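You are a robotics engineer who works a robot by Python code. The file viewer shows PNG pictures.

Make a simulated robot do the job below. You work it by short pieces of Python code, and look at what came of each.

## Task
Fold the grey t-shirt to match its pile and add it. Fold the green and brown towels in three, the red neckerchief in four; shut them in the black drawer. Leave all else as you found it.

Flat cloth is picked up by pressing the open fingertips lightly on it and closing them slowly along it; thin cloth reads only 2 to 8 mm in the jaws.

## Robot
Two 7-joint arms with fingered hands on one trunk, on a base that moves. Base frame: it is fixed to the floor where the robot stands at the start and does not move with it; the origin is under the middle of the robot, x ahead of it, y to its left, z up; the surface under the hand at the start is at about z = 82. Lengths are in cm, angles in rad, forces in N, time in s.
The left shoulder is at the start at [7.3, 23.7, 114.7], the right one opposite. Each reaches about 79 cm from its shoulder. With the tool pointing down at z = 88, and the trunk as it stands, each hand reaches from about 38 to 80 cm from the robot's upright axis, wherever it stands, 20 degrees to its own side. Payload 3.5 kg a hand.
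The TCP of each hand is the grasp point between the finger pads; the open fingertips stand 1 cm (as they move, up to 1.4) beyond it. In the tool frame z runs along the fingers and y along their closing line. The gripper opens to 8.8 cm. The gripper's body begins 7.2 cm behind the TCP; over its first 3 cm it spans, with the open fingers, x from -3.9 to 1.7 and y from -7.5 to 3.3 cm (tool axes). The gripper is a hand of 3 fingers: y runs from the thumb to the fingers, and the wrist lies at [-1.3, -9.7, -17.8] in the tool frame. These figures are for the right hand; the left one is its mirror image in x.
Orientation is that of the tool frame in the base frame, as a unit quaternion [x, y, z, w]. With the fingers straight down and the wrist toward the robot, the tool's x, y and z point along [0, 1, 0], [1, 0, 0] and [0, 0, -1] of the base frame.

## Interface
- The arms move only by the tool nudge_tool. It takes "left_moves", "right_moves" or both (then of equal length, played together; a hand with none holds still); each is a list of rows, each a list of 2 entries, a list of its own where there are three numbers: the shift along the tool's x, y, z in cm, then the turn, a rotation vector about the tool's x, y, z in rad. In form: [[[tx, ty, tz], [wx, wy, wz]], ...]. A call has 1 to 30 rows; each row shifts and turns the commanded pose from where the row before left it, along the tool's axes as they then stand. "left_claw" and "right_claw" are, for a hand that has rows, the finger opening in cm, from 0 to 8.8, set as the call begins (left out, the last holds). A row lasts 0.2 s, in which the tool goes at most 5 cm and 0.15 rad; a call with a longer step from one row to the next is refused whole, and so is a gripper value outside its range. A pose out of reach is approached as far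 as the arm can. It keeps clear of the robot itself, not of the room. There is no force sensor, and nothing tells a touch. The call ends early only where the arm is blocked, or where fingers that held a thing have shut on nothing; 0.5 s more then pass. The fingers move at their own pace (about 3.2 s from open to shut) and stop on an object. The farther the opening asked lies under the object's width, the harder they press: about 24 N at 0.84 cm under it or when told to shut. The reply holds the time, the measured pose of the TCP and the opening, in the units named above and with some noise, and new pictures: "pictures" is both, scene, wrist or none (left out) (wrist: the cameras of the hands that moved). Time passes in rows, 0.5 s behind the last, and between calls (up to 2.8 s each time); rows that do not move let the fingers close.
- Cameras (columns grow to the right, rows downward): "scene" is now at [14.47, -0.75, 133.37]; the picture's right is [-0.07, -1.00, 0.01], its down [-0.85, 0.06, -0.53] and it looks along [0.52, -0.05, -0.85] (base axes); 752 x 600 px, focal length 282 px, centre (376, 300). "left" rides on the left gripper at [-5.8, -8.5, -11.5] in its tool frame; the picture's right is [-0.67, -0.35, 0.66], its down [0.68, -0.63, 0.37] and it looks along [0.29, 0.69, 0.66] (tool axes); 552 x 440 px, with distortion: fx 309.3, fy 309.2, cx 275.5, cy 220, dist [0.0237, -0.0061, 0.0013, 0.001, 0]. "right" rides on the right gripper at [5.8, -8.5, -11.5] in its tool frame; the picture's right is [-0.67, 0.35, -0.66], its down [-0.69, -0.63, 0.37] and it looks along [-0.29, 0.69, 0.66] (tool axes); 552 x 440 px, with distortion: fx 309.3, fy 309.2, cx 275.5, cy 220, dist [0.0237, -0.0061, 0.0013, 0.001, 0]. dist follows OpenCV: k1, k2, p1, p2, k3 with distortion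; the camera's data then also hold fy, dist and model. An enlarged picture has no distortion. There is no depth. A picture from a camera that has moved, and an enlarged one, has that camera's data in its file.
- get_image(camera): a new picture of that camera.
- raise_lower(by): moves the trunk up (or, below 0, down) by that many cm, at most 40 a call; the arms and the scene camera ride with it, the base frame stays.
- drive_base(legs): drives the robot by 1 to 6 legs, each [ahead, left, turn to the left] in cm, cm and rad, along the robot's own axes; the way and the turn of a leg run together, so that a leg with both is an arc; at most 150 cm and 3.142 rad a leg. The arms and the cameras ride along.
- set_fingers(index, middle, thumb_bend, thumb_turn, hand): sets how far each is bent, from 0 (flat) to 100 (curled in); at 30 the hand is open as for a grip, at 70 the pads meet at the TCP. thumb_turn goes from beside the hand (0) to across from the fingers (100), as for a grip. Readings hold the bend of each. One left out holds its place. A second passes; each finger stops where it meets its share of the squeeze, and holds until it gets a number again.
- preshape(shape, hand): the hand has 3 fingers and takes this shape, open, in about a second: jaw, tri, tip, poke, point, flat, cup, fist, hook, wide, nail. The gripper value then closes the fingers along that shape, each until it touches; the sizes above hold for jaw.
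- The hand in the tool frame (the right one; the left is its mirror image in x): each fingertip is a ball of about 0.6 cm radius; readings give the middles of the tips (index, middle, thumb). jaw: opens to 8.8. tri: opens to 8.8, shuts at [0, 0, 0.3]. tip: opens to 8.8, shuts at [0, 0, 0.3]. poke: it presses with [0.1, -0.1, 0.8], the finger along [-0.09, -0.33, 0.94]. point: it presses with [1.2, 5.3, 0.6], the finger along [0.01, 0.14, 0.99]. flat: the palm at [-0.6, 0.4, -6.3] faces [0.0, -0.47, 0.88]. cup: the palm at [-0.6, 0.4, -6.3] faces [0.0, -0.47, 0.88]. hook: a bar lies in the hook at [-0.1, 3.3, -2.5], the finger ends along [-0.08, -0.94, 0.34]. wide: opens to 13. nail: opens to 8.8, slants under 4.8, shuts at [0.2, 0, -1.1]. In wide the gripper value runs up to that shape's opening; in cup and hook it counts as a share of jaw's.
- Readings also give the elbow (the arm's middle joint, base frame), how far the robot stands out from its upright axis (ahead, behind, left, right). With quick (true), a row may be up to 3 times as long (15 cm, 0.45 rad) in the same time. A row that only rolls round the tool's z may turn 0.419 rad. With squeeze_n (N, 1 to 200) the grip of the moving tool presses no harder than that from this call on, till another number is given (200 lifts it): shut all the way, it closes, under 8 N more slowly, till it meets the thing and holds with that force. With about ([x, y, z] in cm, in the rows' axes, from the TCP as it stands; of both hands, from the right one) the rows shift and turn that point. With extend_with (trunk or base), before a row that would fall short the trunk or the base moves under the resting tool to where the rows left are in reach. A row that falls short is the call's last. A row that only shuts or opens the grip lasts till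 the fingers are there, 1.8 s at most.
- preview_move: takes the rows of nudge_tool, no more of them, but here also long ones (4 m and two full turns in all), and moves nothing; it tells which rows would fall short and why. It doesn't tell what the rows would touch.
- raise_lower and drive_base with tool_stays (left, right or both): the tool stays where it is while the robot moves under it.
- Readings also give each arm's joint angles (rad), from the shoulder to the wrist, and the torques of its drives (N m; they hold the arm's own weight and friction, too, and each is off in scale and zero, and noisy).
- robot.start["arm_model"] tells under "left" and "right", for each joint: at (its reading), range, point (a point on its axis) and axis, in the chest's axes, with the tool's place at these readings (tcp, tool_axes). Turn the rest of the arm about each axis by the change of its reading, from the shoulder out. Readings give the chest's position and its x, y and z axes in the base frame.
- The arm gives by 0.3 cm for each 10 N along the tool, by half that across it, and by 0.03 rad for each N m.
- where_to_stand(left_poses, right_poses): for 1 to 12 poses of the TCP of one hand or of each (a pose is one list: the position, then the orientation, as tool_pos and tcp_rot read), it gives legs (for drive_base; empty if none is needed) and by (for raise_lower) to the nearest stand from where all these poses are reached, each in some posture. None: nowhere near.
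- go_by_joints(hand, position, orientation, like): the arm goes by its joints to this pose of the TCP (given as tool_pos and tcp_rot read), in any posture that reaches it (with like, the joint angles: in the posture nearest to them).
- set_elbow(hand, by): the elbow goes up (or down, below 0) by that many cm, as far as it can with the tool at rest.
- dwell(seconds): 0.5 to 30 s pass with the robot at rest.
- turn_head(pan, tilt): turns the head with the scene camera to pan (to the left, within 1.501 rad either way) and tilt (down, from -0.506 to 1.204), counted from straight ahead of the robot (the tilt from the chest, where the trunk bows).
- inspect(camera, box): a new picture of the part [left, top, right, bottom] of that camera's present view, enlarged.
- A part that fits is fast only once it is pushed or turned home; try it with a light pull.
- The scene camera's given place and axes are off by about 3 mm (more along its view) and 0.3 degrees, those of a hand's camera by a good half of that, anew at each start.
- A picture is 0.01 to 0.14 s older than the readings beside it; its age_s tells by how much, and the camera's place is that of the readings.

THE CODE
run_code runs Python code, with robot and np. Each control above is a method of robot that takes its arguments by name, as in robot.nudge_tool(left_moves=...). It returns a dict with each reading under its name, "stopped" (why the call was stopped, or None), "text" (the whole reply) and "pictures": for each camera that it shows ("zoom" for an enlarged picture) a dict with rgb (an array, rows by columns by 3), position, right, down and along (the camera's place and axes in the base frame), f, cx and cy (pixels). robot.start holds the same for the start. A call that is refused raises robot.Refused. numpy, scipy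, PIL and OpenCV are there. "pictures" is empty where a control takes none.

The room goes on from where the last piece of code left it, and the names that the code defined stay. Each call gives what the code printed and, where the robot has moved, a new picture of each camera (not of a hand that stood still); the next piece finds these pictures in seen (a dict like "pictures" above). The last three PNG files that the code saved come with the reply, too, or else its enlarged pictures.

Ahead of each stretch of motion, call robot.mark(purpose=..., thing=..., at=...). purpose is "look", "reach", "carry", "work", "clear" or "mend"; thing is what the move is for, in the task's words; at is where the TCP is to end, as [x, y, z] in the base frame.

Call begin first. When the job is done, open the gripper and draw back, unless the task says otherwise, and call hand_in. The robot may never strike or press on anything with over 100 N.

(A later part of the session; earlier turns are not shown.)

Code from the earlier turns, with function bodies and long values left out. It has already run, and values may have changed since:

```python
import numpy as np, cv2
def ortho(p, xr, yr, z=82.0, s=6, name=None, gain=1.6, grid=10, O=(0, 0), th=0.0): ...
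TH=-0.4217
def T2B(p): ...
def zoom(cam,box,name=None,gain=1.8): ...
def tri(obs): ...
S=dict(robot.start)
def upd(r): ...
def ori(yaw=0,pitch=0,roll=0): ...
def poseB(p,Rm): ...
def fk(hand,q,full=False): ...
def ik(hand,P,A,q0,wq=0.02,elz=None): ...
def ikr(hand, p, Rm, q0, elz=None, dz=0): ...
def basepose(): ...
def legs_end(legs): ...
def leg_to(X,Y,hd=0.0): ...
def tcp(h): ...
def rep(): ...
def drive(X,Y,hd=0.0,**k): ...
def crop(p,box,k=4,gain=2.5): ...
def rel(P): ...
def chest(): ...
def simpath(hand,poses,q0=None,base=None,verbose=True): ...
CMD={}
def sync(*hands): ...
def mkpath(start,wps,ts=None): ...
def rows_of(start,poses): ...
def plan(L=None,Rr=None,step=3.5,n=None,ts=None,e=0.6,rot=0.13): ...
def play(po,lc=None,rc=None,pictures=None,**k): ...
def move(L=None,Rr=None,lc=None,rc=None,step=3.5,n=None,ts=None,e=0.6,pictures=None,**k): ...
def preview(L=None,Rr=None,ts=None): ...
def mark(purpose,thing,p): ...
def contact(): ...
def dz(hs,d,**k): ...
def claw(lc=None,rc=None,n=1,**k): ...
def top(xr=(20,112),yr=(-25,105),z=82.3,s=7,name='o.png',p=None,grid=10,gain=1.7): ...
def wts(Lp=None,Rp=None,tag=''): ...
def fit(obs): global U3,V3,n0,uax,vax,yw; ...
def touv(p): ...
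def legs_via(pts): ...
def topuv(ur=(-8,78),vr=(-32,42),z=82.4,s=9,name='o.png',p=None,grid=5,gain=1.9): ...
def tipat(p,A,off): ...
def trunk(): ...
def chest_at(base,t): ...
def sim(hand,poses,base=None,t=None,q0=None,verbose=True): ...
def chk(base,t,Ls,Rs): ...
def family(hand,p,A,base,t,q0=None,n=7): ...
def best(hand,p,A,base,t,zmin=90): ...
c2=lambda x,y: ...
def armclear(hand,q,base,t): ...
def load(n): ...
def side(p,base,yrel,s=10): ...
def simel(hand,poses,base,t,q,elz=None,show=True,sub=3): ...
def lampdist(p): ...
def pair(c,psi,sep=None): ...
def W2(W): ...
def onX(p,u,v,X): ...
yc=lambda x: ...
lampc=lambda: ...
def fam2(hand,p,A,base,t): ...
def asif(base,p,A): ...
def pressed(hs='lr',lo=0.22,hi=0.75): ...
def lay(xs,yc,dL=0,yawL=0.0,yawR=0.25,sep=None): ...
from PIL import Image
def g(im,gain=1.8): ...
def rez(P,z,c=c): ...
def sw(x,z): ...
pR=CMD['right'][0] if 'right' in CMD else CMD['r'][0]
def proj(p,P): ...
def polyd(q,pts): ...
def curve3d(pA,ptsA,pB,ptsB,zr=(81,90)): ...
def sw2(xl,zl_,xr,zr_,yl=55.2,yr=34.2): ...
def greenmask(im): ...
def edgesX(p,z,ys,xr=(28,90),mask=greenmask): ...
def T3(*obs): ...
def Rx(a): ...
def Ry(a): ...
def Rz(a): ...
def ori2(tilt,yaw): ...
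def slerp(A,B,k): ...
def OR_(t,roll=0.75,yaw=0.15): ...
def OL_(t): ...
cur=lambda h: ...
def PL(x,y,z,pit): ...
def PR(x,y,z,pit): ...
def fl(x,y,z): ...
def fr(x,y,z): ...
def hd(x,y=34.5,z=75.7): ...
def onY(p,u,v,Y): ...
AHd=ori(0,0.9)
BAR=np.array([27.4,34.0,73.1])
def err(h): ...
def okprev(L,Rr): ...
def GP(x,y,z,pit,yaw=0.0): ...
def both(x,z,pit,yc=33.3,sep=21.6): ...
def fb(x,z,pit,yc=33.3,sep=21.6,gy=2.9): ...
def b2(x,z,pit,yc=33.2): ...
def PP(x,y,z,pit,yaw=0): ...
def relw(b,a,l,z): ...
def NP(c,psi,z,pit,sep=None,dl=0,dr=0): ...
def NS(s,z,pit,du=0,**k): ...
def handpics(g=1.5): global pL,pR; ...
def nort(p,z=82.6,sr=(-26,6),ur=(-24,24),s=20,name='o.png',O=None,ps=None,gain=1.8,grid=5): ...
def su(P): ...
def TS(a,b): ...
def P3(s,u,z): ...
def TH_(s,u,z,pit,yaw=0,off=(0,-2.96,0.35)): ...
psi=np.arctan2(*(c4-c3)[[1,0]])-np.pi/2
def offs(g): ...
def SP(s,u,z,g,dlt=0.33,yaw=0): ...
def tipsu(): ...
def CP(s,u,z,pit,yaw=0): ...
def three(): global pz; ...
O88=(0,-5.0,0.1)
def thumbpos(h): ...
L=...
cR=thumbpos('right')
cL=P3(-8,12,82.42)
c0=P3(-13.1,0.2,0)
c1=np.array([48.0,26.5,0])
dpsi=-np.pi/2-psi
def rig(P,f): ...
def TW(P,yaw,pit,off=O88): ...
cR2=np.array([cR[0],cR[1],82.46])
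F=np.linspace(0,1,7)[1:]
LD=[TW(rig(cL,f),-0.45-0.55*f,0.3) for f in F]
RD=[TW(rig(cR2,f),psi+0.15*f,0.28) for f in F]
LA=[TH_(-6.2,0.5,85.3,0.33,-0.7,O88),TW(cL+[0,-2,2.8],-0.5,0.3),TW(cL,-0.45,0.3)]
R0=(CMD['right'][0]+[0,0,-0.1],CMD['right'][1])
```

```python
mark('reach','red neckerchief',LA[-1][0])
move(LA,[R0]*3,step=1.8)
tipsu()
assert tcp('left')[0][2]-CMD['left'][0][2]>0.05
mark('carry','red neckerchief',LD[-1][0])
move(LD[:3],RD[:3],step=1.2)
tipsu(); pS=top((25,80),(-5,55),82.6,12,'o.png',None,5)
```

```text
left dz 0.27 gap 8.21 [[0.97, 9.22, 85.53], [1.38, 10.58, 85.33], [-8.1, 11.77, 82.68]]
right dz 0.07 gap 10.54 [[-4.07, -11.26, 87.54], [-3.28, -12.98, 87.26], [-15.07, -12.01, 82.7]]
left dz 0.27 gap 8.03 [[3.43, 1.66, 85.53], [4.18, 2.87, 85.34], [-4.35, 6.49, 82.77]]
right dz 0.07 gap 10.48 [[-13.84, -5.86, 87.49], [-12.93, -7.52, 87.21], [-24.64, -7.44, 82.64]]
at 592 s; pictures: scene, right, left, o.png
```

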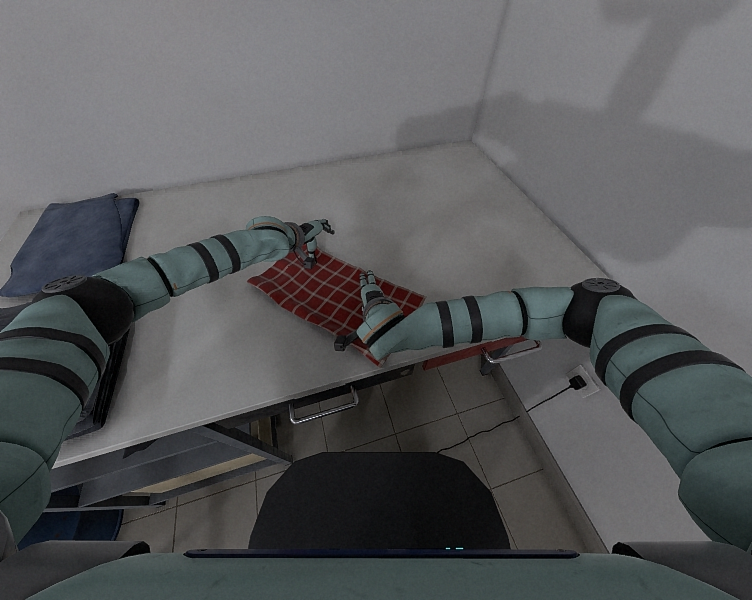

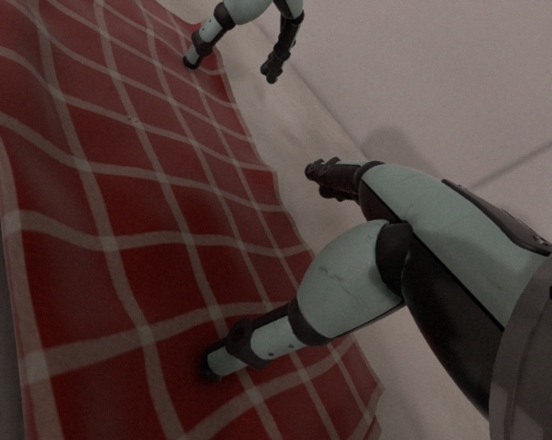

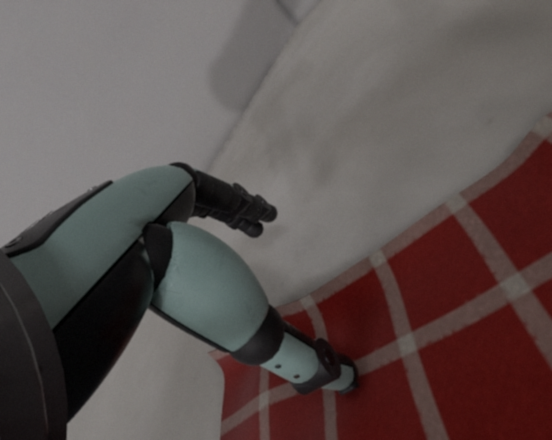

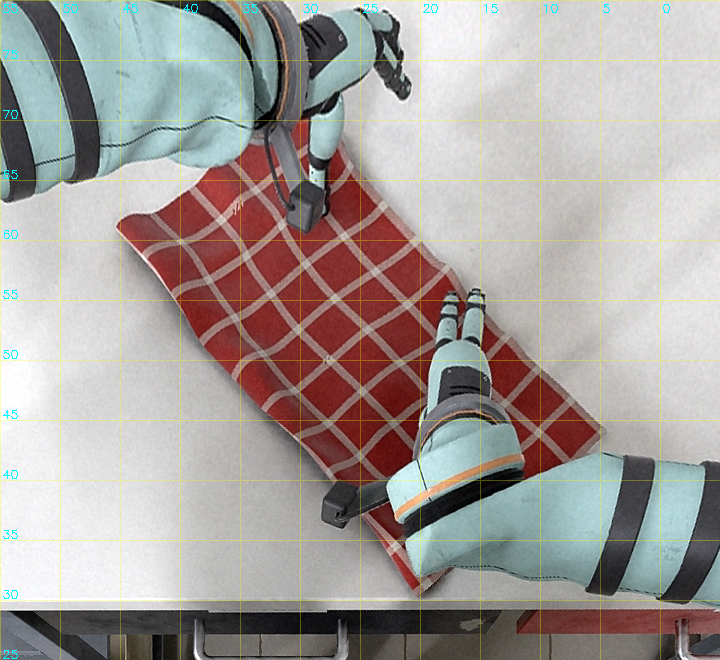

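```python
LD2=[(p+np.array([0.1*(i+1),0,0.04]),A) for i,(p,A) in enumerate(LD[3:])]
move(LD2,RD[3:],step=1.2)
tipsu(); pS=top((25,80),(-5,55),82.6,12,'o.png',None,5)
```

```text
left dz 0.19 gap 7.9 [[0.73, -8.24, 85.46], [1.79, -7.29, 85.27], [-5.36, -1.56, 82.74]]
right dz 0.06 gap 10.54 [[-19.79, 3.04, 87.48], [-18.76, 1.45, 87.2], [-30.5, 0.59, 82.62]]
at 597 s; pictures: scene, right, left, o.png
```

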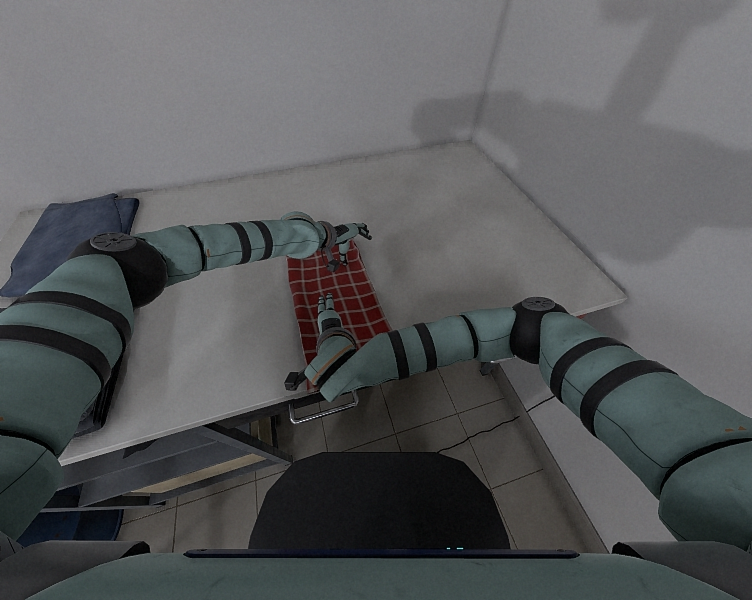

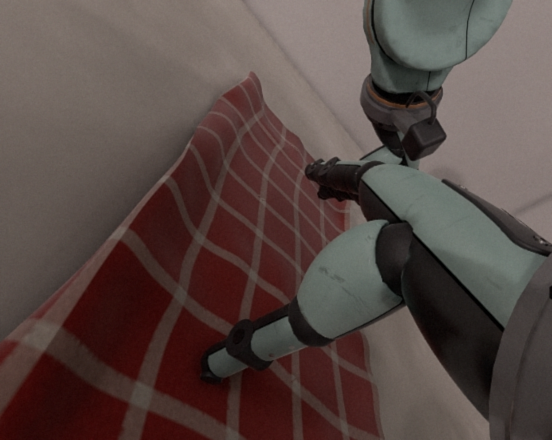

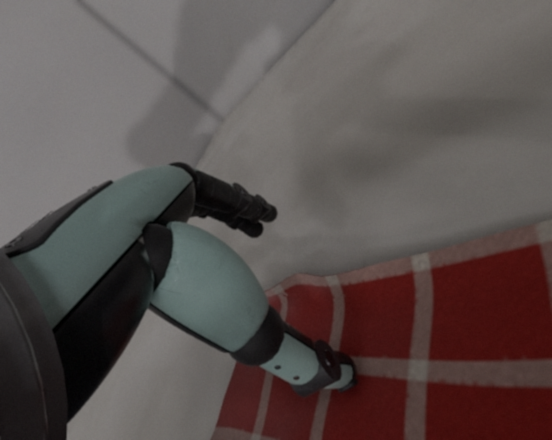

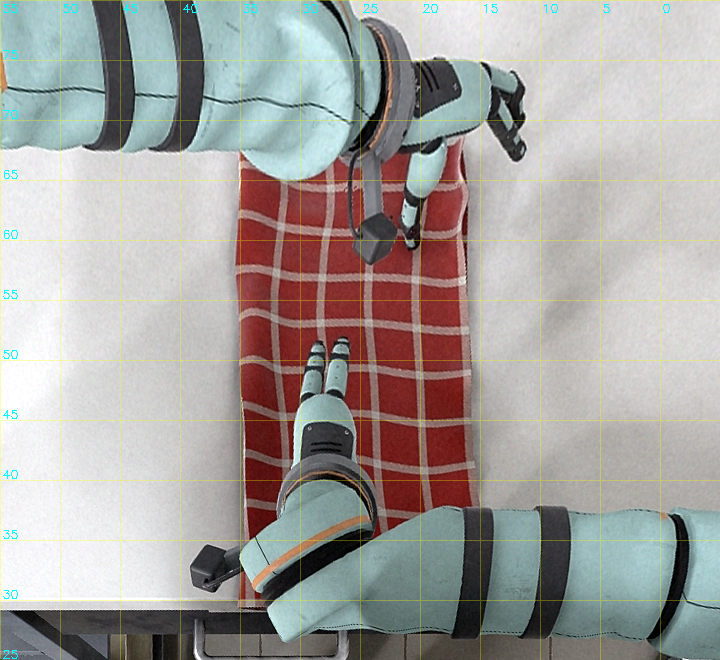

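```python
BD=(-28,12.5,0)
pl,Al=CMD['left']; pr,Ar=CMD['right']
Lr=asif(BD,(17,34,90),ori(0,0.5)); Rn=asif(BD,(18,-6,96),ori(0.1,0.15))
L=[(pl+[0,0.3,3.2],Al),((pl+Lr[0])/2+[0,0,3.2],ori(-0.65,0.4)),Lr]
Rr=[(pr+[0,-0.3,3.2],Ar),((pr+Rn[0])/2+[1,0,2.5],ori(-0.13,0.22)),Rn]
sim('left',L); sim('right',Rr); assert okprev(L,Rr)
mark('clear','red neckerchief',Lr[0])
po,rows=plan(L,Rr,2.5)
k=3
play({h:po[h][:k] for h in po}); play({h:po[h][k:] for h in po},4.4,5.0)
pS=top((25,80),(-5,55),82.6,12,'o.png',None,5)
rep()
```

```text
l [62.7 17.7 87.2] q [ 1.39  0.64 -1.6   1.12  1.47 -0.23  0.28] err 0.0 0.0 elbow [ 40.  52. 113.] wrist [ 56.  31. 101.]
l [54.9 27.8 90.2] q [ 0.76  0.88 -0.87  1.9   0.53 -0.98  1.21] err 0.0 0.0 elbow [ 33.  65. 103.] wrist [ 43.  38. 103.]
l [47.2 38.3 90. ] q [ 0.26  0.89 -0.63  2.32  0.18 -1.38  1.55] err 0.0 0.0 elbow [22. 72. 98.] wrist [ 31.  44. 101.]
r [40.6 28.3 87.1] q [ 1.16  0.24 -1.43  1.83  0.74 -1.93  2.23] err 0.0 0.0 elbow [ 22.  -0. 104.] wrist [ 26.  28. 102.]
r [39.6 14.1 92.5] q [ 1.18  0.72 -1.3   2.18  0.91 -1.83  2.12] err 0.0 0.0 elbow [ 18. -13. 109.] wrist [ 26.  15. 108.]
r [36.6 -0.3 96. ] q [ 1.13  1.25 -1.19  2.32  1.01 -1.45  1.83] err 0.0 0.0 elbow [  7. -22. 116.] wrist [ 24.   1. 112.]
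t 605.8 base [-2.105 30.687 -0.293] stopped None trunk [-25.3, 20.2]
left [47.15 38.28 89.97] y [ 0.84 -0.26  0.48] z [ 0.46 -0.14 -0.88] gap 4.4 elbow [ 26.  73. 102.] q [0.428, 1.058, -0.836, 2.349, 0.201, -1.447, 1.798]
right [36.52 -0.31 95.94] y [ 0.97 -0.19  0.15] z [ 0.14 -0.03 -0.99] gap 4.96 elbow [  7. -22. 116.] q [1.112, 1.255, -1.14, 2.344, 1.031, -1.497, 1.841]
at 606 s; pictures: scene, right, left, o.png
```

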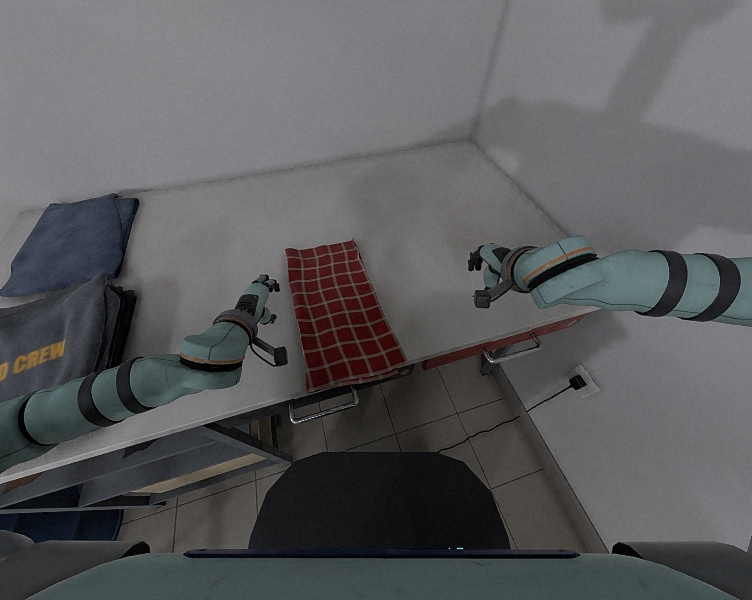

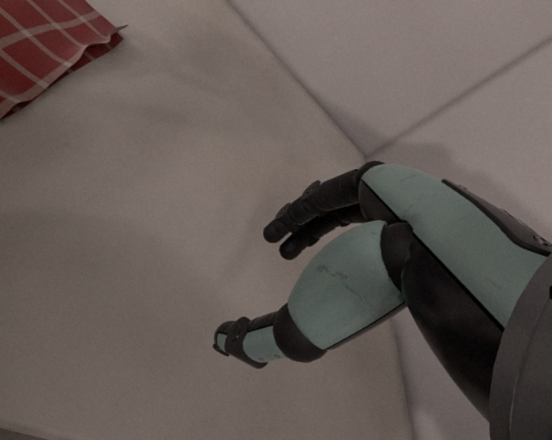

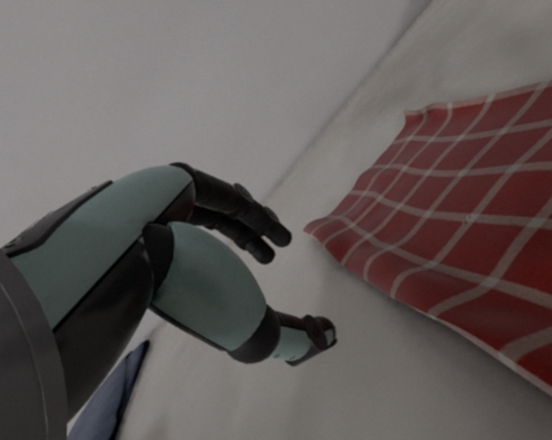

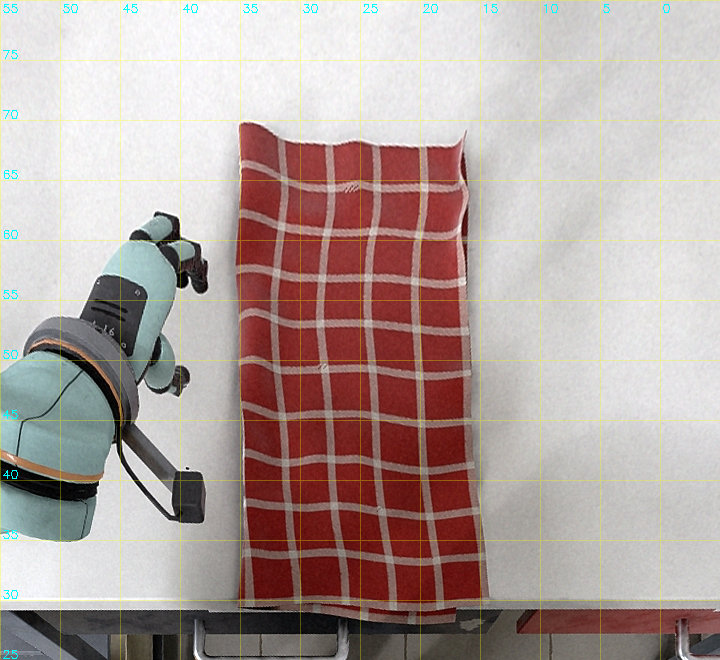

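```python
mark('reach','black drawer',(22.8,34,76.8))
drive(*BD); sync(); rep()
pz=zoom('scene',(200,200,460,400),'z.png')
print('BAR',BAR, 'AHd',AHd.round(2))
print(proj(pz,np.array([T2B([27.4,26.3,73.1]),T2B([27.4,40,73.1]),T2B([27.4,34,73.1])])).round(0))
```

```text
t 608.4 base [-2.8577e+01  1.2322e+01  4.0000e-03] stopped None trunk [-25.2, 20.2]
left [16.33 33.74 90.03] y [ 0.88 -0.01  0.48] z [ 0.48 -0.   -0.88] gap 4.4 elbow [-14.  61. 102.] q [0.426, 1.059, -0.836, 2.351, 0.201, -1.447, 1.798]
right [17.21 -6.3  96.04] y [0.98 0.1  0.15] z [ 0.15  0.01 -0.99] gap 4.96 elbow [ -4. -36. 116.] q [1.112, 1.257, -1.138, 2.346, 1.033, -1.499, 1.841]
BAR [27.4 34.  73.1] AHd [[ 0.    0.62  0.78]
 [ 1.    0.    0.  ]
 [ 0.    0.78 -0.62]]
[[363. 312.]
 [219. 311.]
 [282. 311.]]
at 608 s; pictures: scene, right, left, z.png
```

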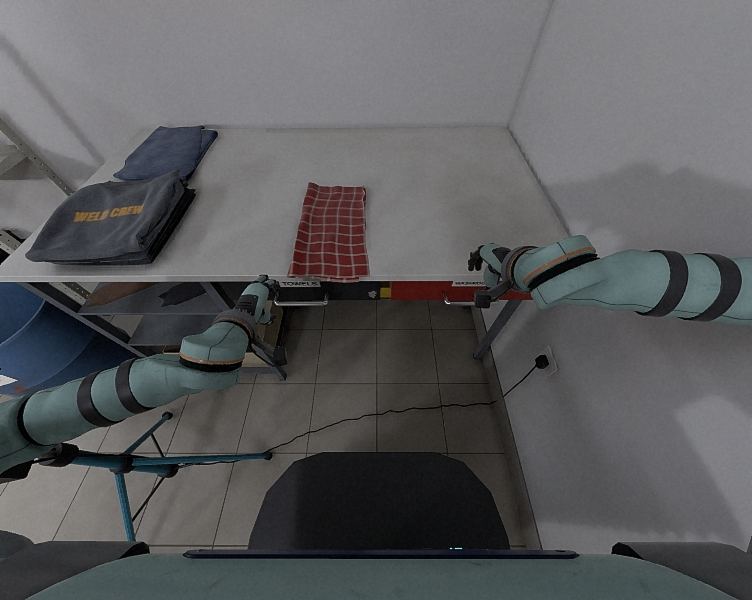

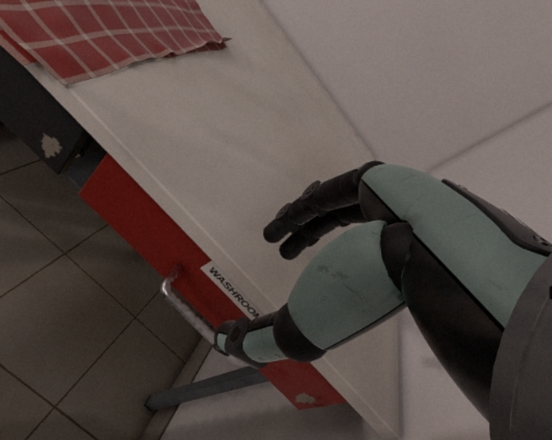

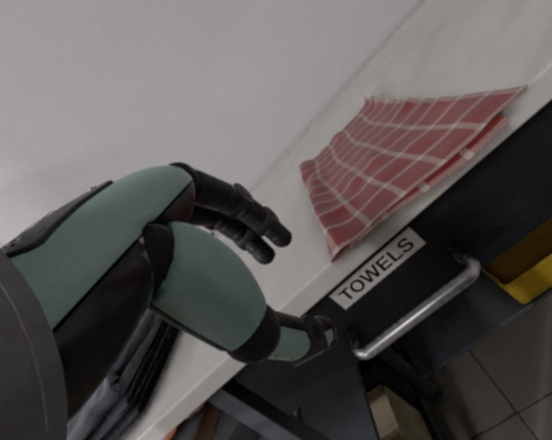

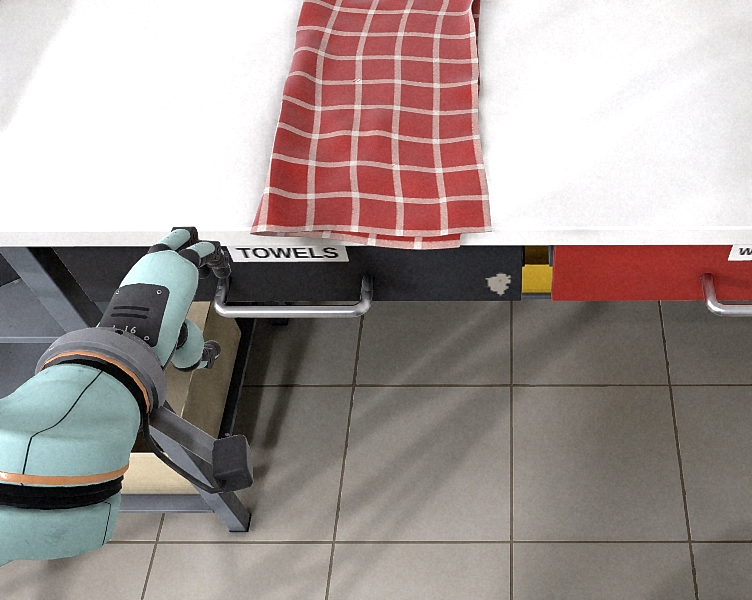

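```python
Gd=BAR+0.6*AHd[:,2]; pre=Gd-6.5*AHd[:,2]
L=[(np.array([18.3,33.9,83.0]),ori(0,0.75)),(pre,AHd),(Gd,AHd)]
sim('left',L); assert okprev(L,None)
mark('reach','black drawer',Gd)
move(L,None,step=2.2)
contact(); handpics()
```

```text
l [18.3 33.9 83. ] q [ 0.38  0.93 -1.05  2.02 -0.47 -1.26  2.11] err 0.0 0.0 elbow [-15.  58.  99.] wrist [-1. 35. 89.]
l [22.8 34.  76.8] q [ 0.45  0.75 -1.15  1.56 -0.83 -1.21  2.47] err 0.0 0.0 elbow [-12.  54.  96.] wrist [ 3. 35. 80.]
l [27.9 34.  72.7] q [ 0.57  0.6  -1.2   1.18 -0.94 -1.12  2.65] err 0.0 0.0 elbow [-9. 50. 95.] wrist [ 8. 35. 76.]
left dz [ 0.05 -0.02 -0.06] z 72.67 gap 4.4 tips [[-0.52, 2.81, 0.21], [0.93, 2.81, 0.28], [0.03, -2.94, 0.18]] tq [10.36, 3.34, 4.24, 1.96, -0.19, -0.43, -0.03]
right dz [ 0.11  0.04 -0.06] z 95.98 gap 4.96 tips [[0.52, 3.08, 0.32], [-0.9, 3.06, 0.29], [0.02, -3.11, 0.31]] tq [12.28, 4.18, 7.69, 0.63, -0.25, 0.0, -0.02]
at 611 s; pictures: scene, left, left.png, right.png
```

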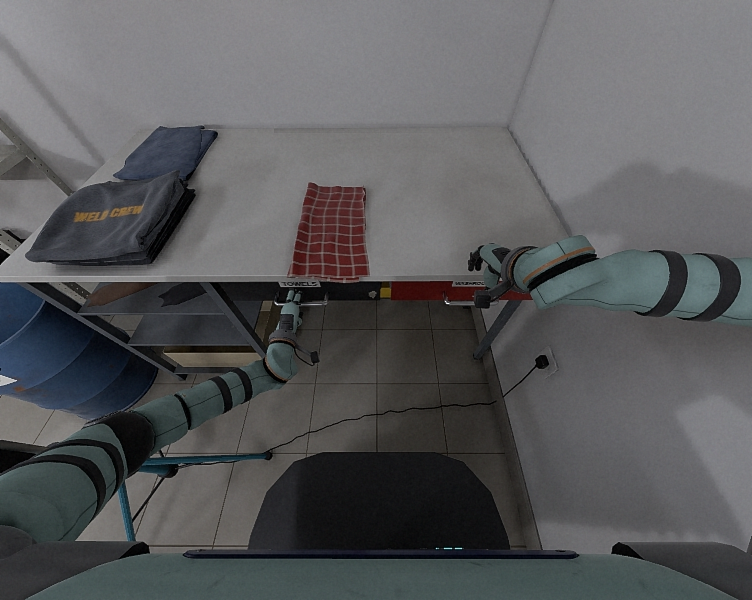

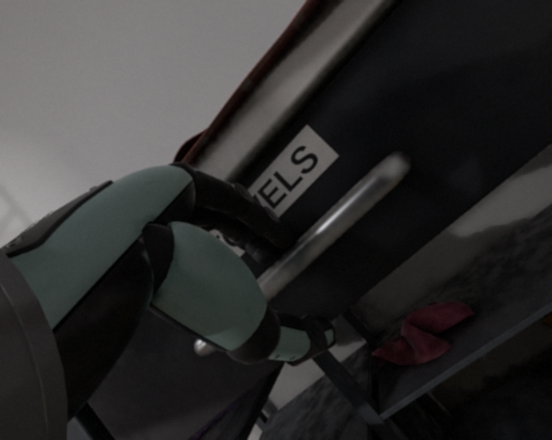

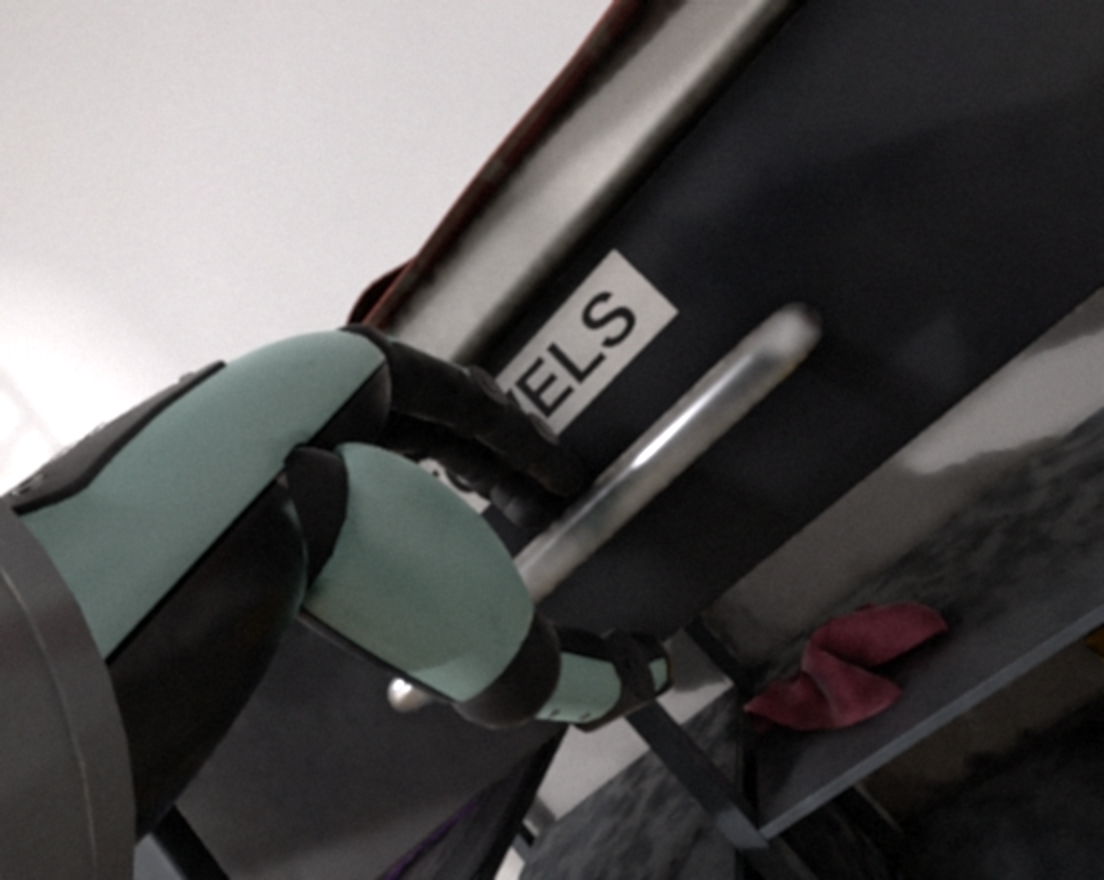

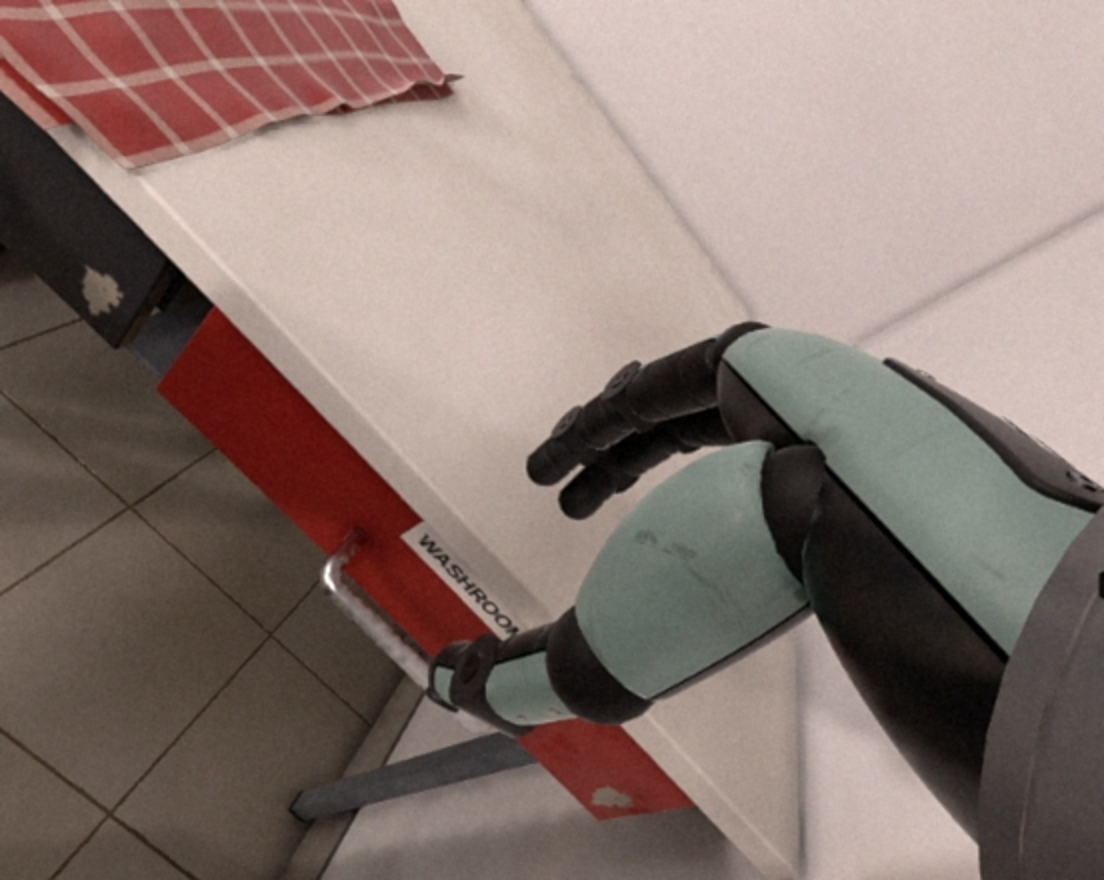

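```python
mark('work','black drawer',Gd+[-22.5,0,0])
claw(0,None,squeeze_n=18); contact()
L=[(Gd+[-22.5,0,0],AHd)]
assert okprev(L,None)
move(L,None,step=1.8)
contact(); rep()
pz=zoom('scene',(200,240,420,410),'z.png')
```

```text
left dz [ 0.16  0.07 -0.32] z 72.41 gap 0.53 tips [[-0.47, 0.8, 0.19], [1.05, 0.52, 0.21], [-0.09, -0.26, 0.09]] tq [13.22, 3.03, 5.14, 2.67, -0.91, -1.33, 0.08]
right dz [ 0.2   0.08 -0.07] z 95.97 gap 4.96 tips [[0.52, 3.08, 0.32], [-0.9, 3.06, 0.29], [0.02, -3.11, 0.31]] tq [12.33, 4.25, 7.57, 0.76, -0.26, -0.12, 0.01]
left dz [ 0.2   0.08 -0.22] z 72.51 gap 0.47 tips [[-0.59, 0.64, 0.17], [0.94, 0.59, 0.22], [-0.12, -0.35, 0.11]] tq [5.27, 3.06, 3.97, 4.59, -1.8, -1.97, 0.12]
right dz [ 0.16  0.09 -0.07] z 95.97 gap 4.96 tips [[0.52, 3.08, 0.32], [-0.9, 3.06, 0.29], [0.02, -3.11, 0.31]] tq [12.64, 3.43, 7.36, 0.3, -0.29, -0.02, -0.03]
t 617.9 base [-2.8559e+01  1.2331e+01  4.0000e-03] stopped None trunk [-25.2, 20.2]
left [ 5.57 34.08 72.51] y [0.62 0.   0.78] z [ 0.78 -0.   -0.62] gap 0.47 elbow [-25.  55.  94.] q [0.019, 0.766, -1.129, 1.742, -1.155, -1.388, 2.569]
right [17.37 -6.2  95.97] y [0.98 0.1  0.15] z [ 0.15  0.01 -0.99] gap 4.96 elbow [ -4. -36. 116.] q [1.114, 1.257, -1.138, 2.344, 1.033, -1.499, 1.841]
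at 618 s; pictures: scene, left, z.png
```

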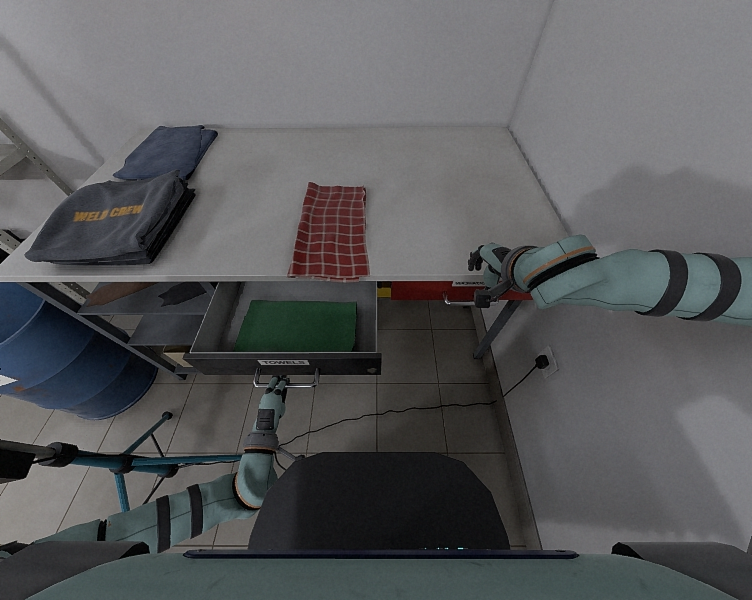

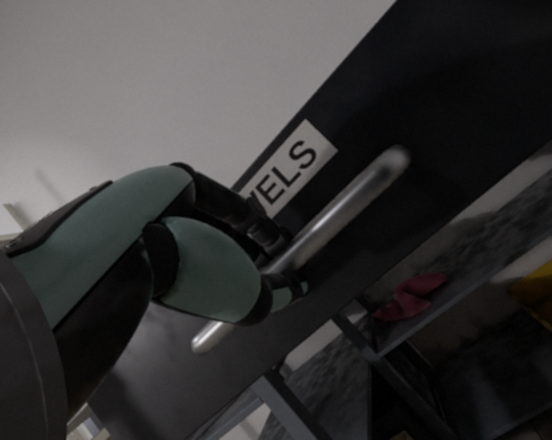

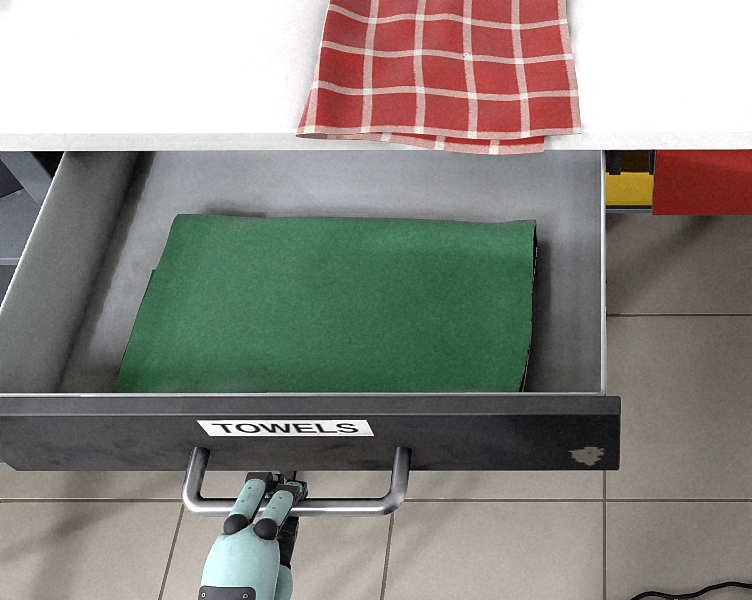

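```python
BP=(-21,25.2,0)
def MP(x,z,pit,yc=25.3,sep=14.0,d=0.15,yaw=0):
    u_=np.array([-np.sin(yaw),np.cos(yaw),0]); c=np.array([x,yc,z],float)
    return (c+u_*sep/2,ori(yaw-d,pit)),(c-u_*sep/2,ori(yaw+d,pit))
print(trunk())
for t in (3,-2,-7):
    print('trunk',t)
    for h,i in(('left',0),('right',1)):
        q0=[0.9,0.7,-1,1.3,0.8,-1.2,1.3] if h=='left' else [1.2,0.6,-1.3,1.4,0.9,-1.4,1.9]
        sim(h,[MP(48.3,82.7,0.02)[i],MP(48.3,104,0.1)[i],MP(30,90,0.3)[i],MP(14.5,80,0.2,yc=33)[i]],base=BP,t=t,q0=q0)
```

```text
3.1999999999999993
trunk 3
l [48.3 32.3 82.7] q [ 1.26  0.22 -0.94  0.56  0.98 -0.91  0.77] err 0.0 0.0 elbow [ 13.  47. 107.] wrist [ 39.  35. 100.]
l [ 48.3  32.3 104. ] q [ 1.44  0.48 -0.84  1.05  1.2  -1.43  1.05] err 0.0 0.0 elbow [ 15.  53. 115.] wrist [ 37.  35. 121.]
l [30.  32.3 90. ] q [ 0.79  0.62 -0.9   2.    0.59 -1.62  1.58] err 0.0 0.0 elbow [ 5. 62. 99.] wrist [ 16.  36. 104.]
l [14.5 40.  80. ] q [ 0.37  0.89 -1.06  2.32  0.27 -1.52  1.72] err 0.0 0.0 elbow [-7. 70. 97.] wrist [ 2. 43. 96.]
r [48.3 18.3 82.7] q [ 1.32  0.26 -1.18  0.57  1.16 -0.84  0.82] err 0.0 0.0 elbow [ 14.   4. 108.] wrist [ 39.  16. 100.]
r [ 48.3  18.3 104. ] q [ 1.55  0.56 -1.11  1.06  1.34 -1.28  1.1 ] err 0.0 0.0 elbow [ 15.  -3. 118.] wrist [ 37.  15. 121.]
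r [30.  18.3 90. ] q [ 0.96  0.73 -1.1   2.01  0.64 -1.58  1.78] err 0.0 0.0 elbow [  8. -13. 104.] wrist [ 16.  15. 104.]
r [14.5 26.  80. ] q [ 0.65  0.4  -1.3   2.06  0.41 -1.94  2.  ] err 0.0 0.0 elbow [ 1. -6. 93.] wrist [ 2. 23. 96.]
trunk -2
l [48.3 32.3 82.7] q [ 1.3   0.42 -0.92  0.99  1.02 -1.2   1.02] err 0.0 0.0 elbow [ 15.  52. 102.] wrist [ 39.  35. 100.]
l [ 48.3  32.3 104. ] q [ 1.57  0.56 -0.8   1.18  1.31 -1.6   1.15] err 0.0 0.0 elbow [ 17.  54. 111.] wrist [ 37.  35. 121.]
l [30.  32.3 90. ] q [ 0.96  0.69 -0.88  2.16  0.81 -1.85  1.73] err 0.0 0.0 elbow [ 9. 63. 97.] wrist [ 16.  36. 104.]
l [14.5 40.  80. ] q [-0.23 -0.09 -0.31  2.49  0.29 -1.52  0.38] err 0.0 0.0 elbow [-24.  46.  83.] wrist [ 2. 43. 96.]
r [48.3 18.3 82.7] q [ 1.4   0.49 -1.18  0.99  1.16 -1.08  1.1 ] err 0.0 0.0 elbow [ 16.  -2. 105.] wrist [ 39.  16. 100.]
r [ 48.3  18.3 104. ] q [ 1.69  0.66 -1.08  1.19  1.45 -1.43  1.18] err 0.0 0.0 elbow [ 17.  -4. 115.] wrist [ 37.  15. 121.]
r [30.  18.3 90. ] q [ 1.16  0.82 -1.1   2.17  0.86 -1.75  1.92] err 0.0 0.0 elbow [ 12. -13. 103.] wrist [ 16.  15. 104.]
r [14.5 26.  80. ] q [ 0.8   0.4  -1.29  2.24  0.67 -2.27  2.19] err 0.0 0.0 elbow [ 5. -5. 89.] wrist [ 2. 23. 96.]
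trunk -7
l [48.3 32.3 82.7] q [ 1.38  0.53 -0.87  1.23  1.11 -1.43  1.16] err 0.0 0.0 elbow [18. 55. 97.] wrist [ 39.  35. 100.]
l [ 48.3  32.3 104. ] q [ 1.71  0.62 -0.76  1.25  1.43 -1.77  1.23] err 0.0 0.0 elbow [ 20.  54. 108.] wrist [ 37.  35. 121.]
l [30.  32.3 90. ] q [ 1.17  0.77 -0.85  2.28  1.08 -2.07  1.91] err 0.0 0.0 elbow [14. 63. 95.] wrist [ 16.  36. 104.]
l [14.5 40.  80. ] q [-0.08 -0.38 -0.34  2.49  0.1  -1.72  0.27] err 4.5 0.1 elbow [-19.  37.  79.] wrist [ 6. 40. 94.]
r [48.3 18.3 82.7] q [ 1.5   0.62 -1.12  1.24  1.22 -1.29  1.23] err 0.0 0.0 elbow [ 19.  -5. 101.] wrist [ 39.  16. 100.]
r [ 48.3  18.3 104. ] q [ 1.82  0.72 -1.01  1.25  1.54 -1.6   1.25] err 0.0 0.0 elbow [ 19.  -5. 112.] wrist [ 37.  15. 121.]
r [30.  18.3 90. ] q [ 1.37  0.9  -1.08  2.29  1.1  -1.91  2.05] err 0.0 0.0 elbow [ 15. -14. 101.] wrist [ 16.  15. 104.]
r [14.5 26.  80. ] q [ 0.8   0.3  -1.15  2.39  0.94 -2.7   2.3 ] err 0.0 0.0 elbow [ 6. -2. 81.] wrist [ 2. 23. 96.]
at 618 s; pictures: none, as the robot has not moved
```

```python
BP=(-19.6,25.2,0)
hl,hr=MP(38,93,0.1,sep=17,d=0.15)
Lr=asif(BP,*hl); Rn=asif(BP,*hr)
L=[PP(4.3,36,74.4,.75),PP(3.3,37,77.3,.6),PP(5,37,80.6,.55),PP(10.5,35,84.6,.5),PP(19,28.5,89.5,.32,-0.08),Lr]
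pr,Ar=CMD['right']
Rr=[(pr+(Rn[0]-pr)*f,ori(0.1+0.05*f,0.15-0.05*f)) for f in(0.05,0.15,0.28,0.45,0.72)]+[Rn]
mark('clear','black drawer',Lr[0])
claw(4.8,None,squeeze_n=200)
contact()
assert S['left_finger_gap']>4 and okprev(L,Rr)
move(L[:4],Rr[:4],lc=5.0,rc=5.0,step=2.2,e=0.3,pictures='wrist')
pL=robot.get_image(camera='left')['pictures']['left']; Image.fromarray(np.clip(pL['rgb']*1.8,0,255).astype(np.uint8)).resize((1104,880)).save('left.png')
move(L[4:],Rr[4:],step=2.8,e=0.3)
mark('reach','red neckerchief',(48.3,32.3,82.7))
drive(*BP); sync(); rep()
pS=top((5,75),(0,60),82.6,12,'o.png',None,5)
```

```text
left dz [ 0.07  0.08 -0.06] z 72.67 gap 4.62 tips [[-0.49, 2.99, 0.33], [0.92, 2.99, 0.44], [0.09, -3.14, 0.2]] tq [3.42, 3.28, 2.7, 2.74, -0.32, -0.44, 0.04]
right dz [ 0.1   0.07 -0.06] z 95.98 gap 4.96 tips [[0.52, 3.08, 0.32], [-0.9, 3.06, 0.29], [0.02, -3.11, 0.31]] tq [12.48, 3.98, 7.52, 0.68, -0.27, 0.0, 0.0]
t 626.5 base [-1.9968e+01  2.5161e+01  3.0000e-03] stopped None trunk [-25.2, 20.2]
left [38.19 33.95 92.85] y [ 0.98 -0.15  0.1 ] z [ 0.1  -0.02 -1.  ] gap 4.84 elbow [ 11.  60. 105.] q [1.035, 0.637, -0.845, 1.712, 0.998, -1.59, 1.415]
right [38.15 17.03 92.9 ] y [0.98 0.15 0.1 ] z [ 0.1   0.01 -1.  ] gap 4.96 elbow [ 13. -11. 112.] q [1.269, 0.771, -1.183, 1.719, 1.065, -1.395, 1.576]
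at 627 s; pictures: scene, right, left, left.png, o.png
```

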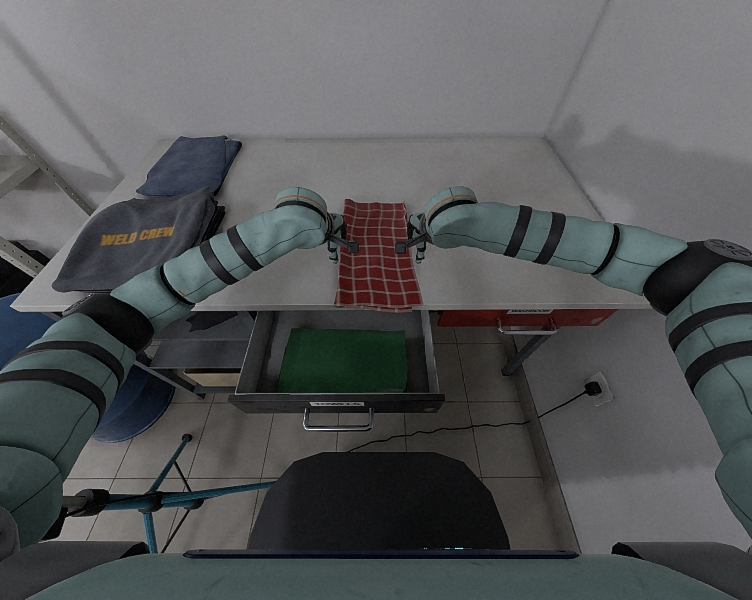

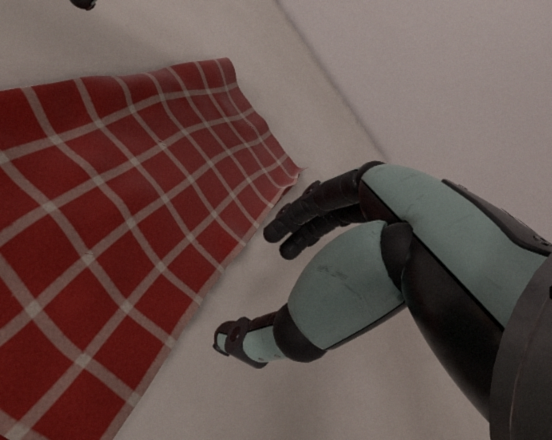

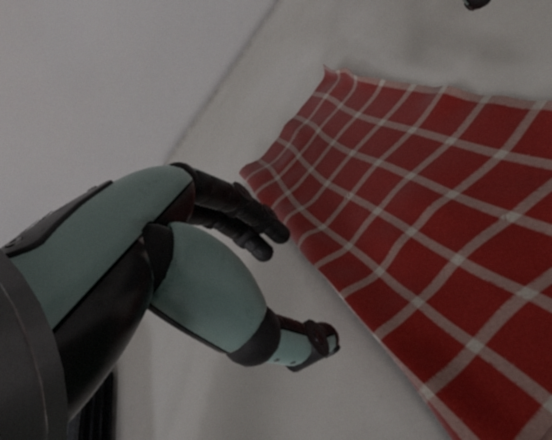

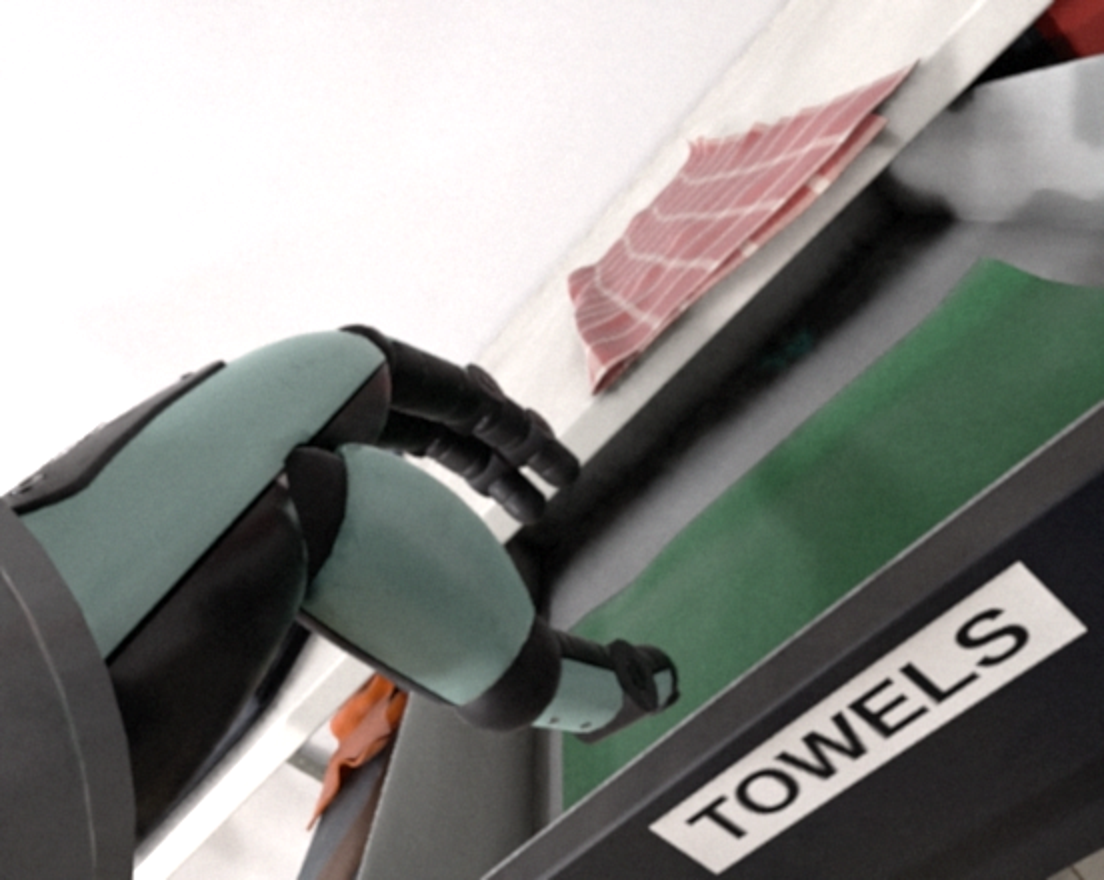

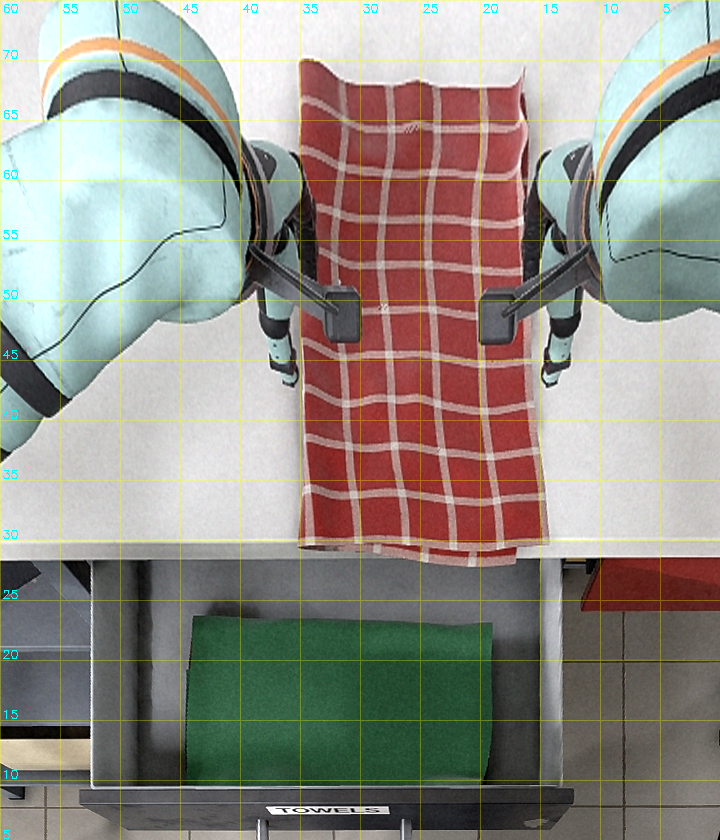

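```python
handpics()
a=ortho(pL,(28,70),(12,39),z=82.5,s=18,th=TH,grid=5,gain=1.8); b=ortho(pR,(28,70),(12,39),z=82.5,s=18,th=TH,grid=5,gain=1.8)
Image.fromarray(np.hstack([a,b])).save('o.png')
for d in (0.0,0.08,0.15):
    l,r=MP(48.3,82.8,0.02,d=d); print(d,okprev([l],[r]))
```

```text
0.0 True
0.08 True
0.15 True
at 627 s; pictures: scene, left.png, right.png, o.png
```

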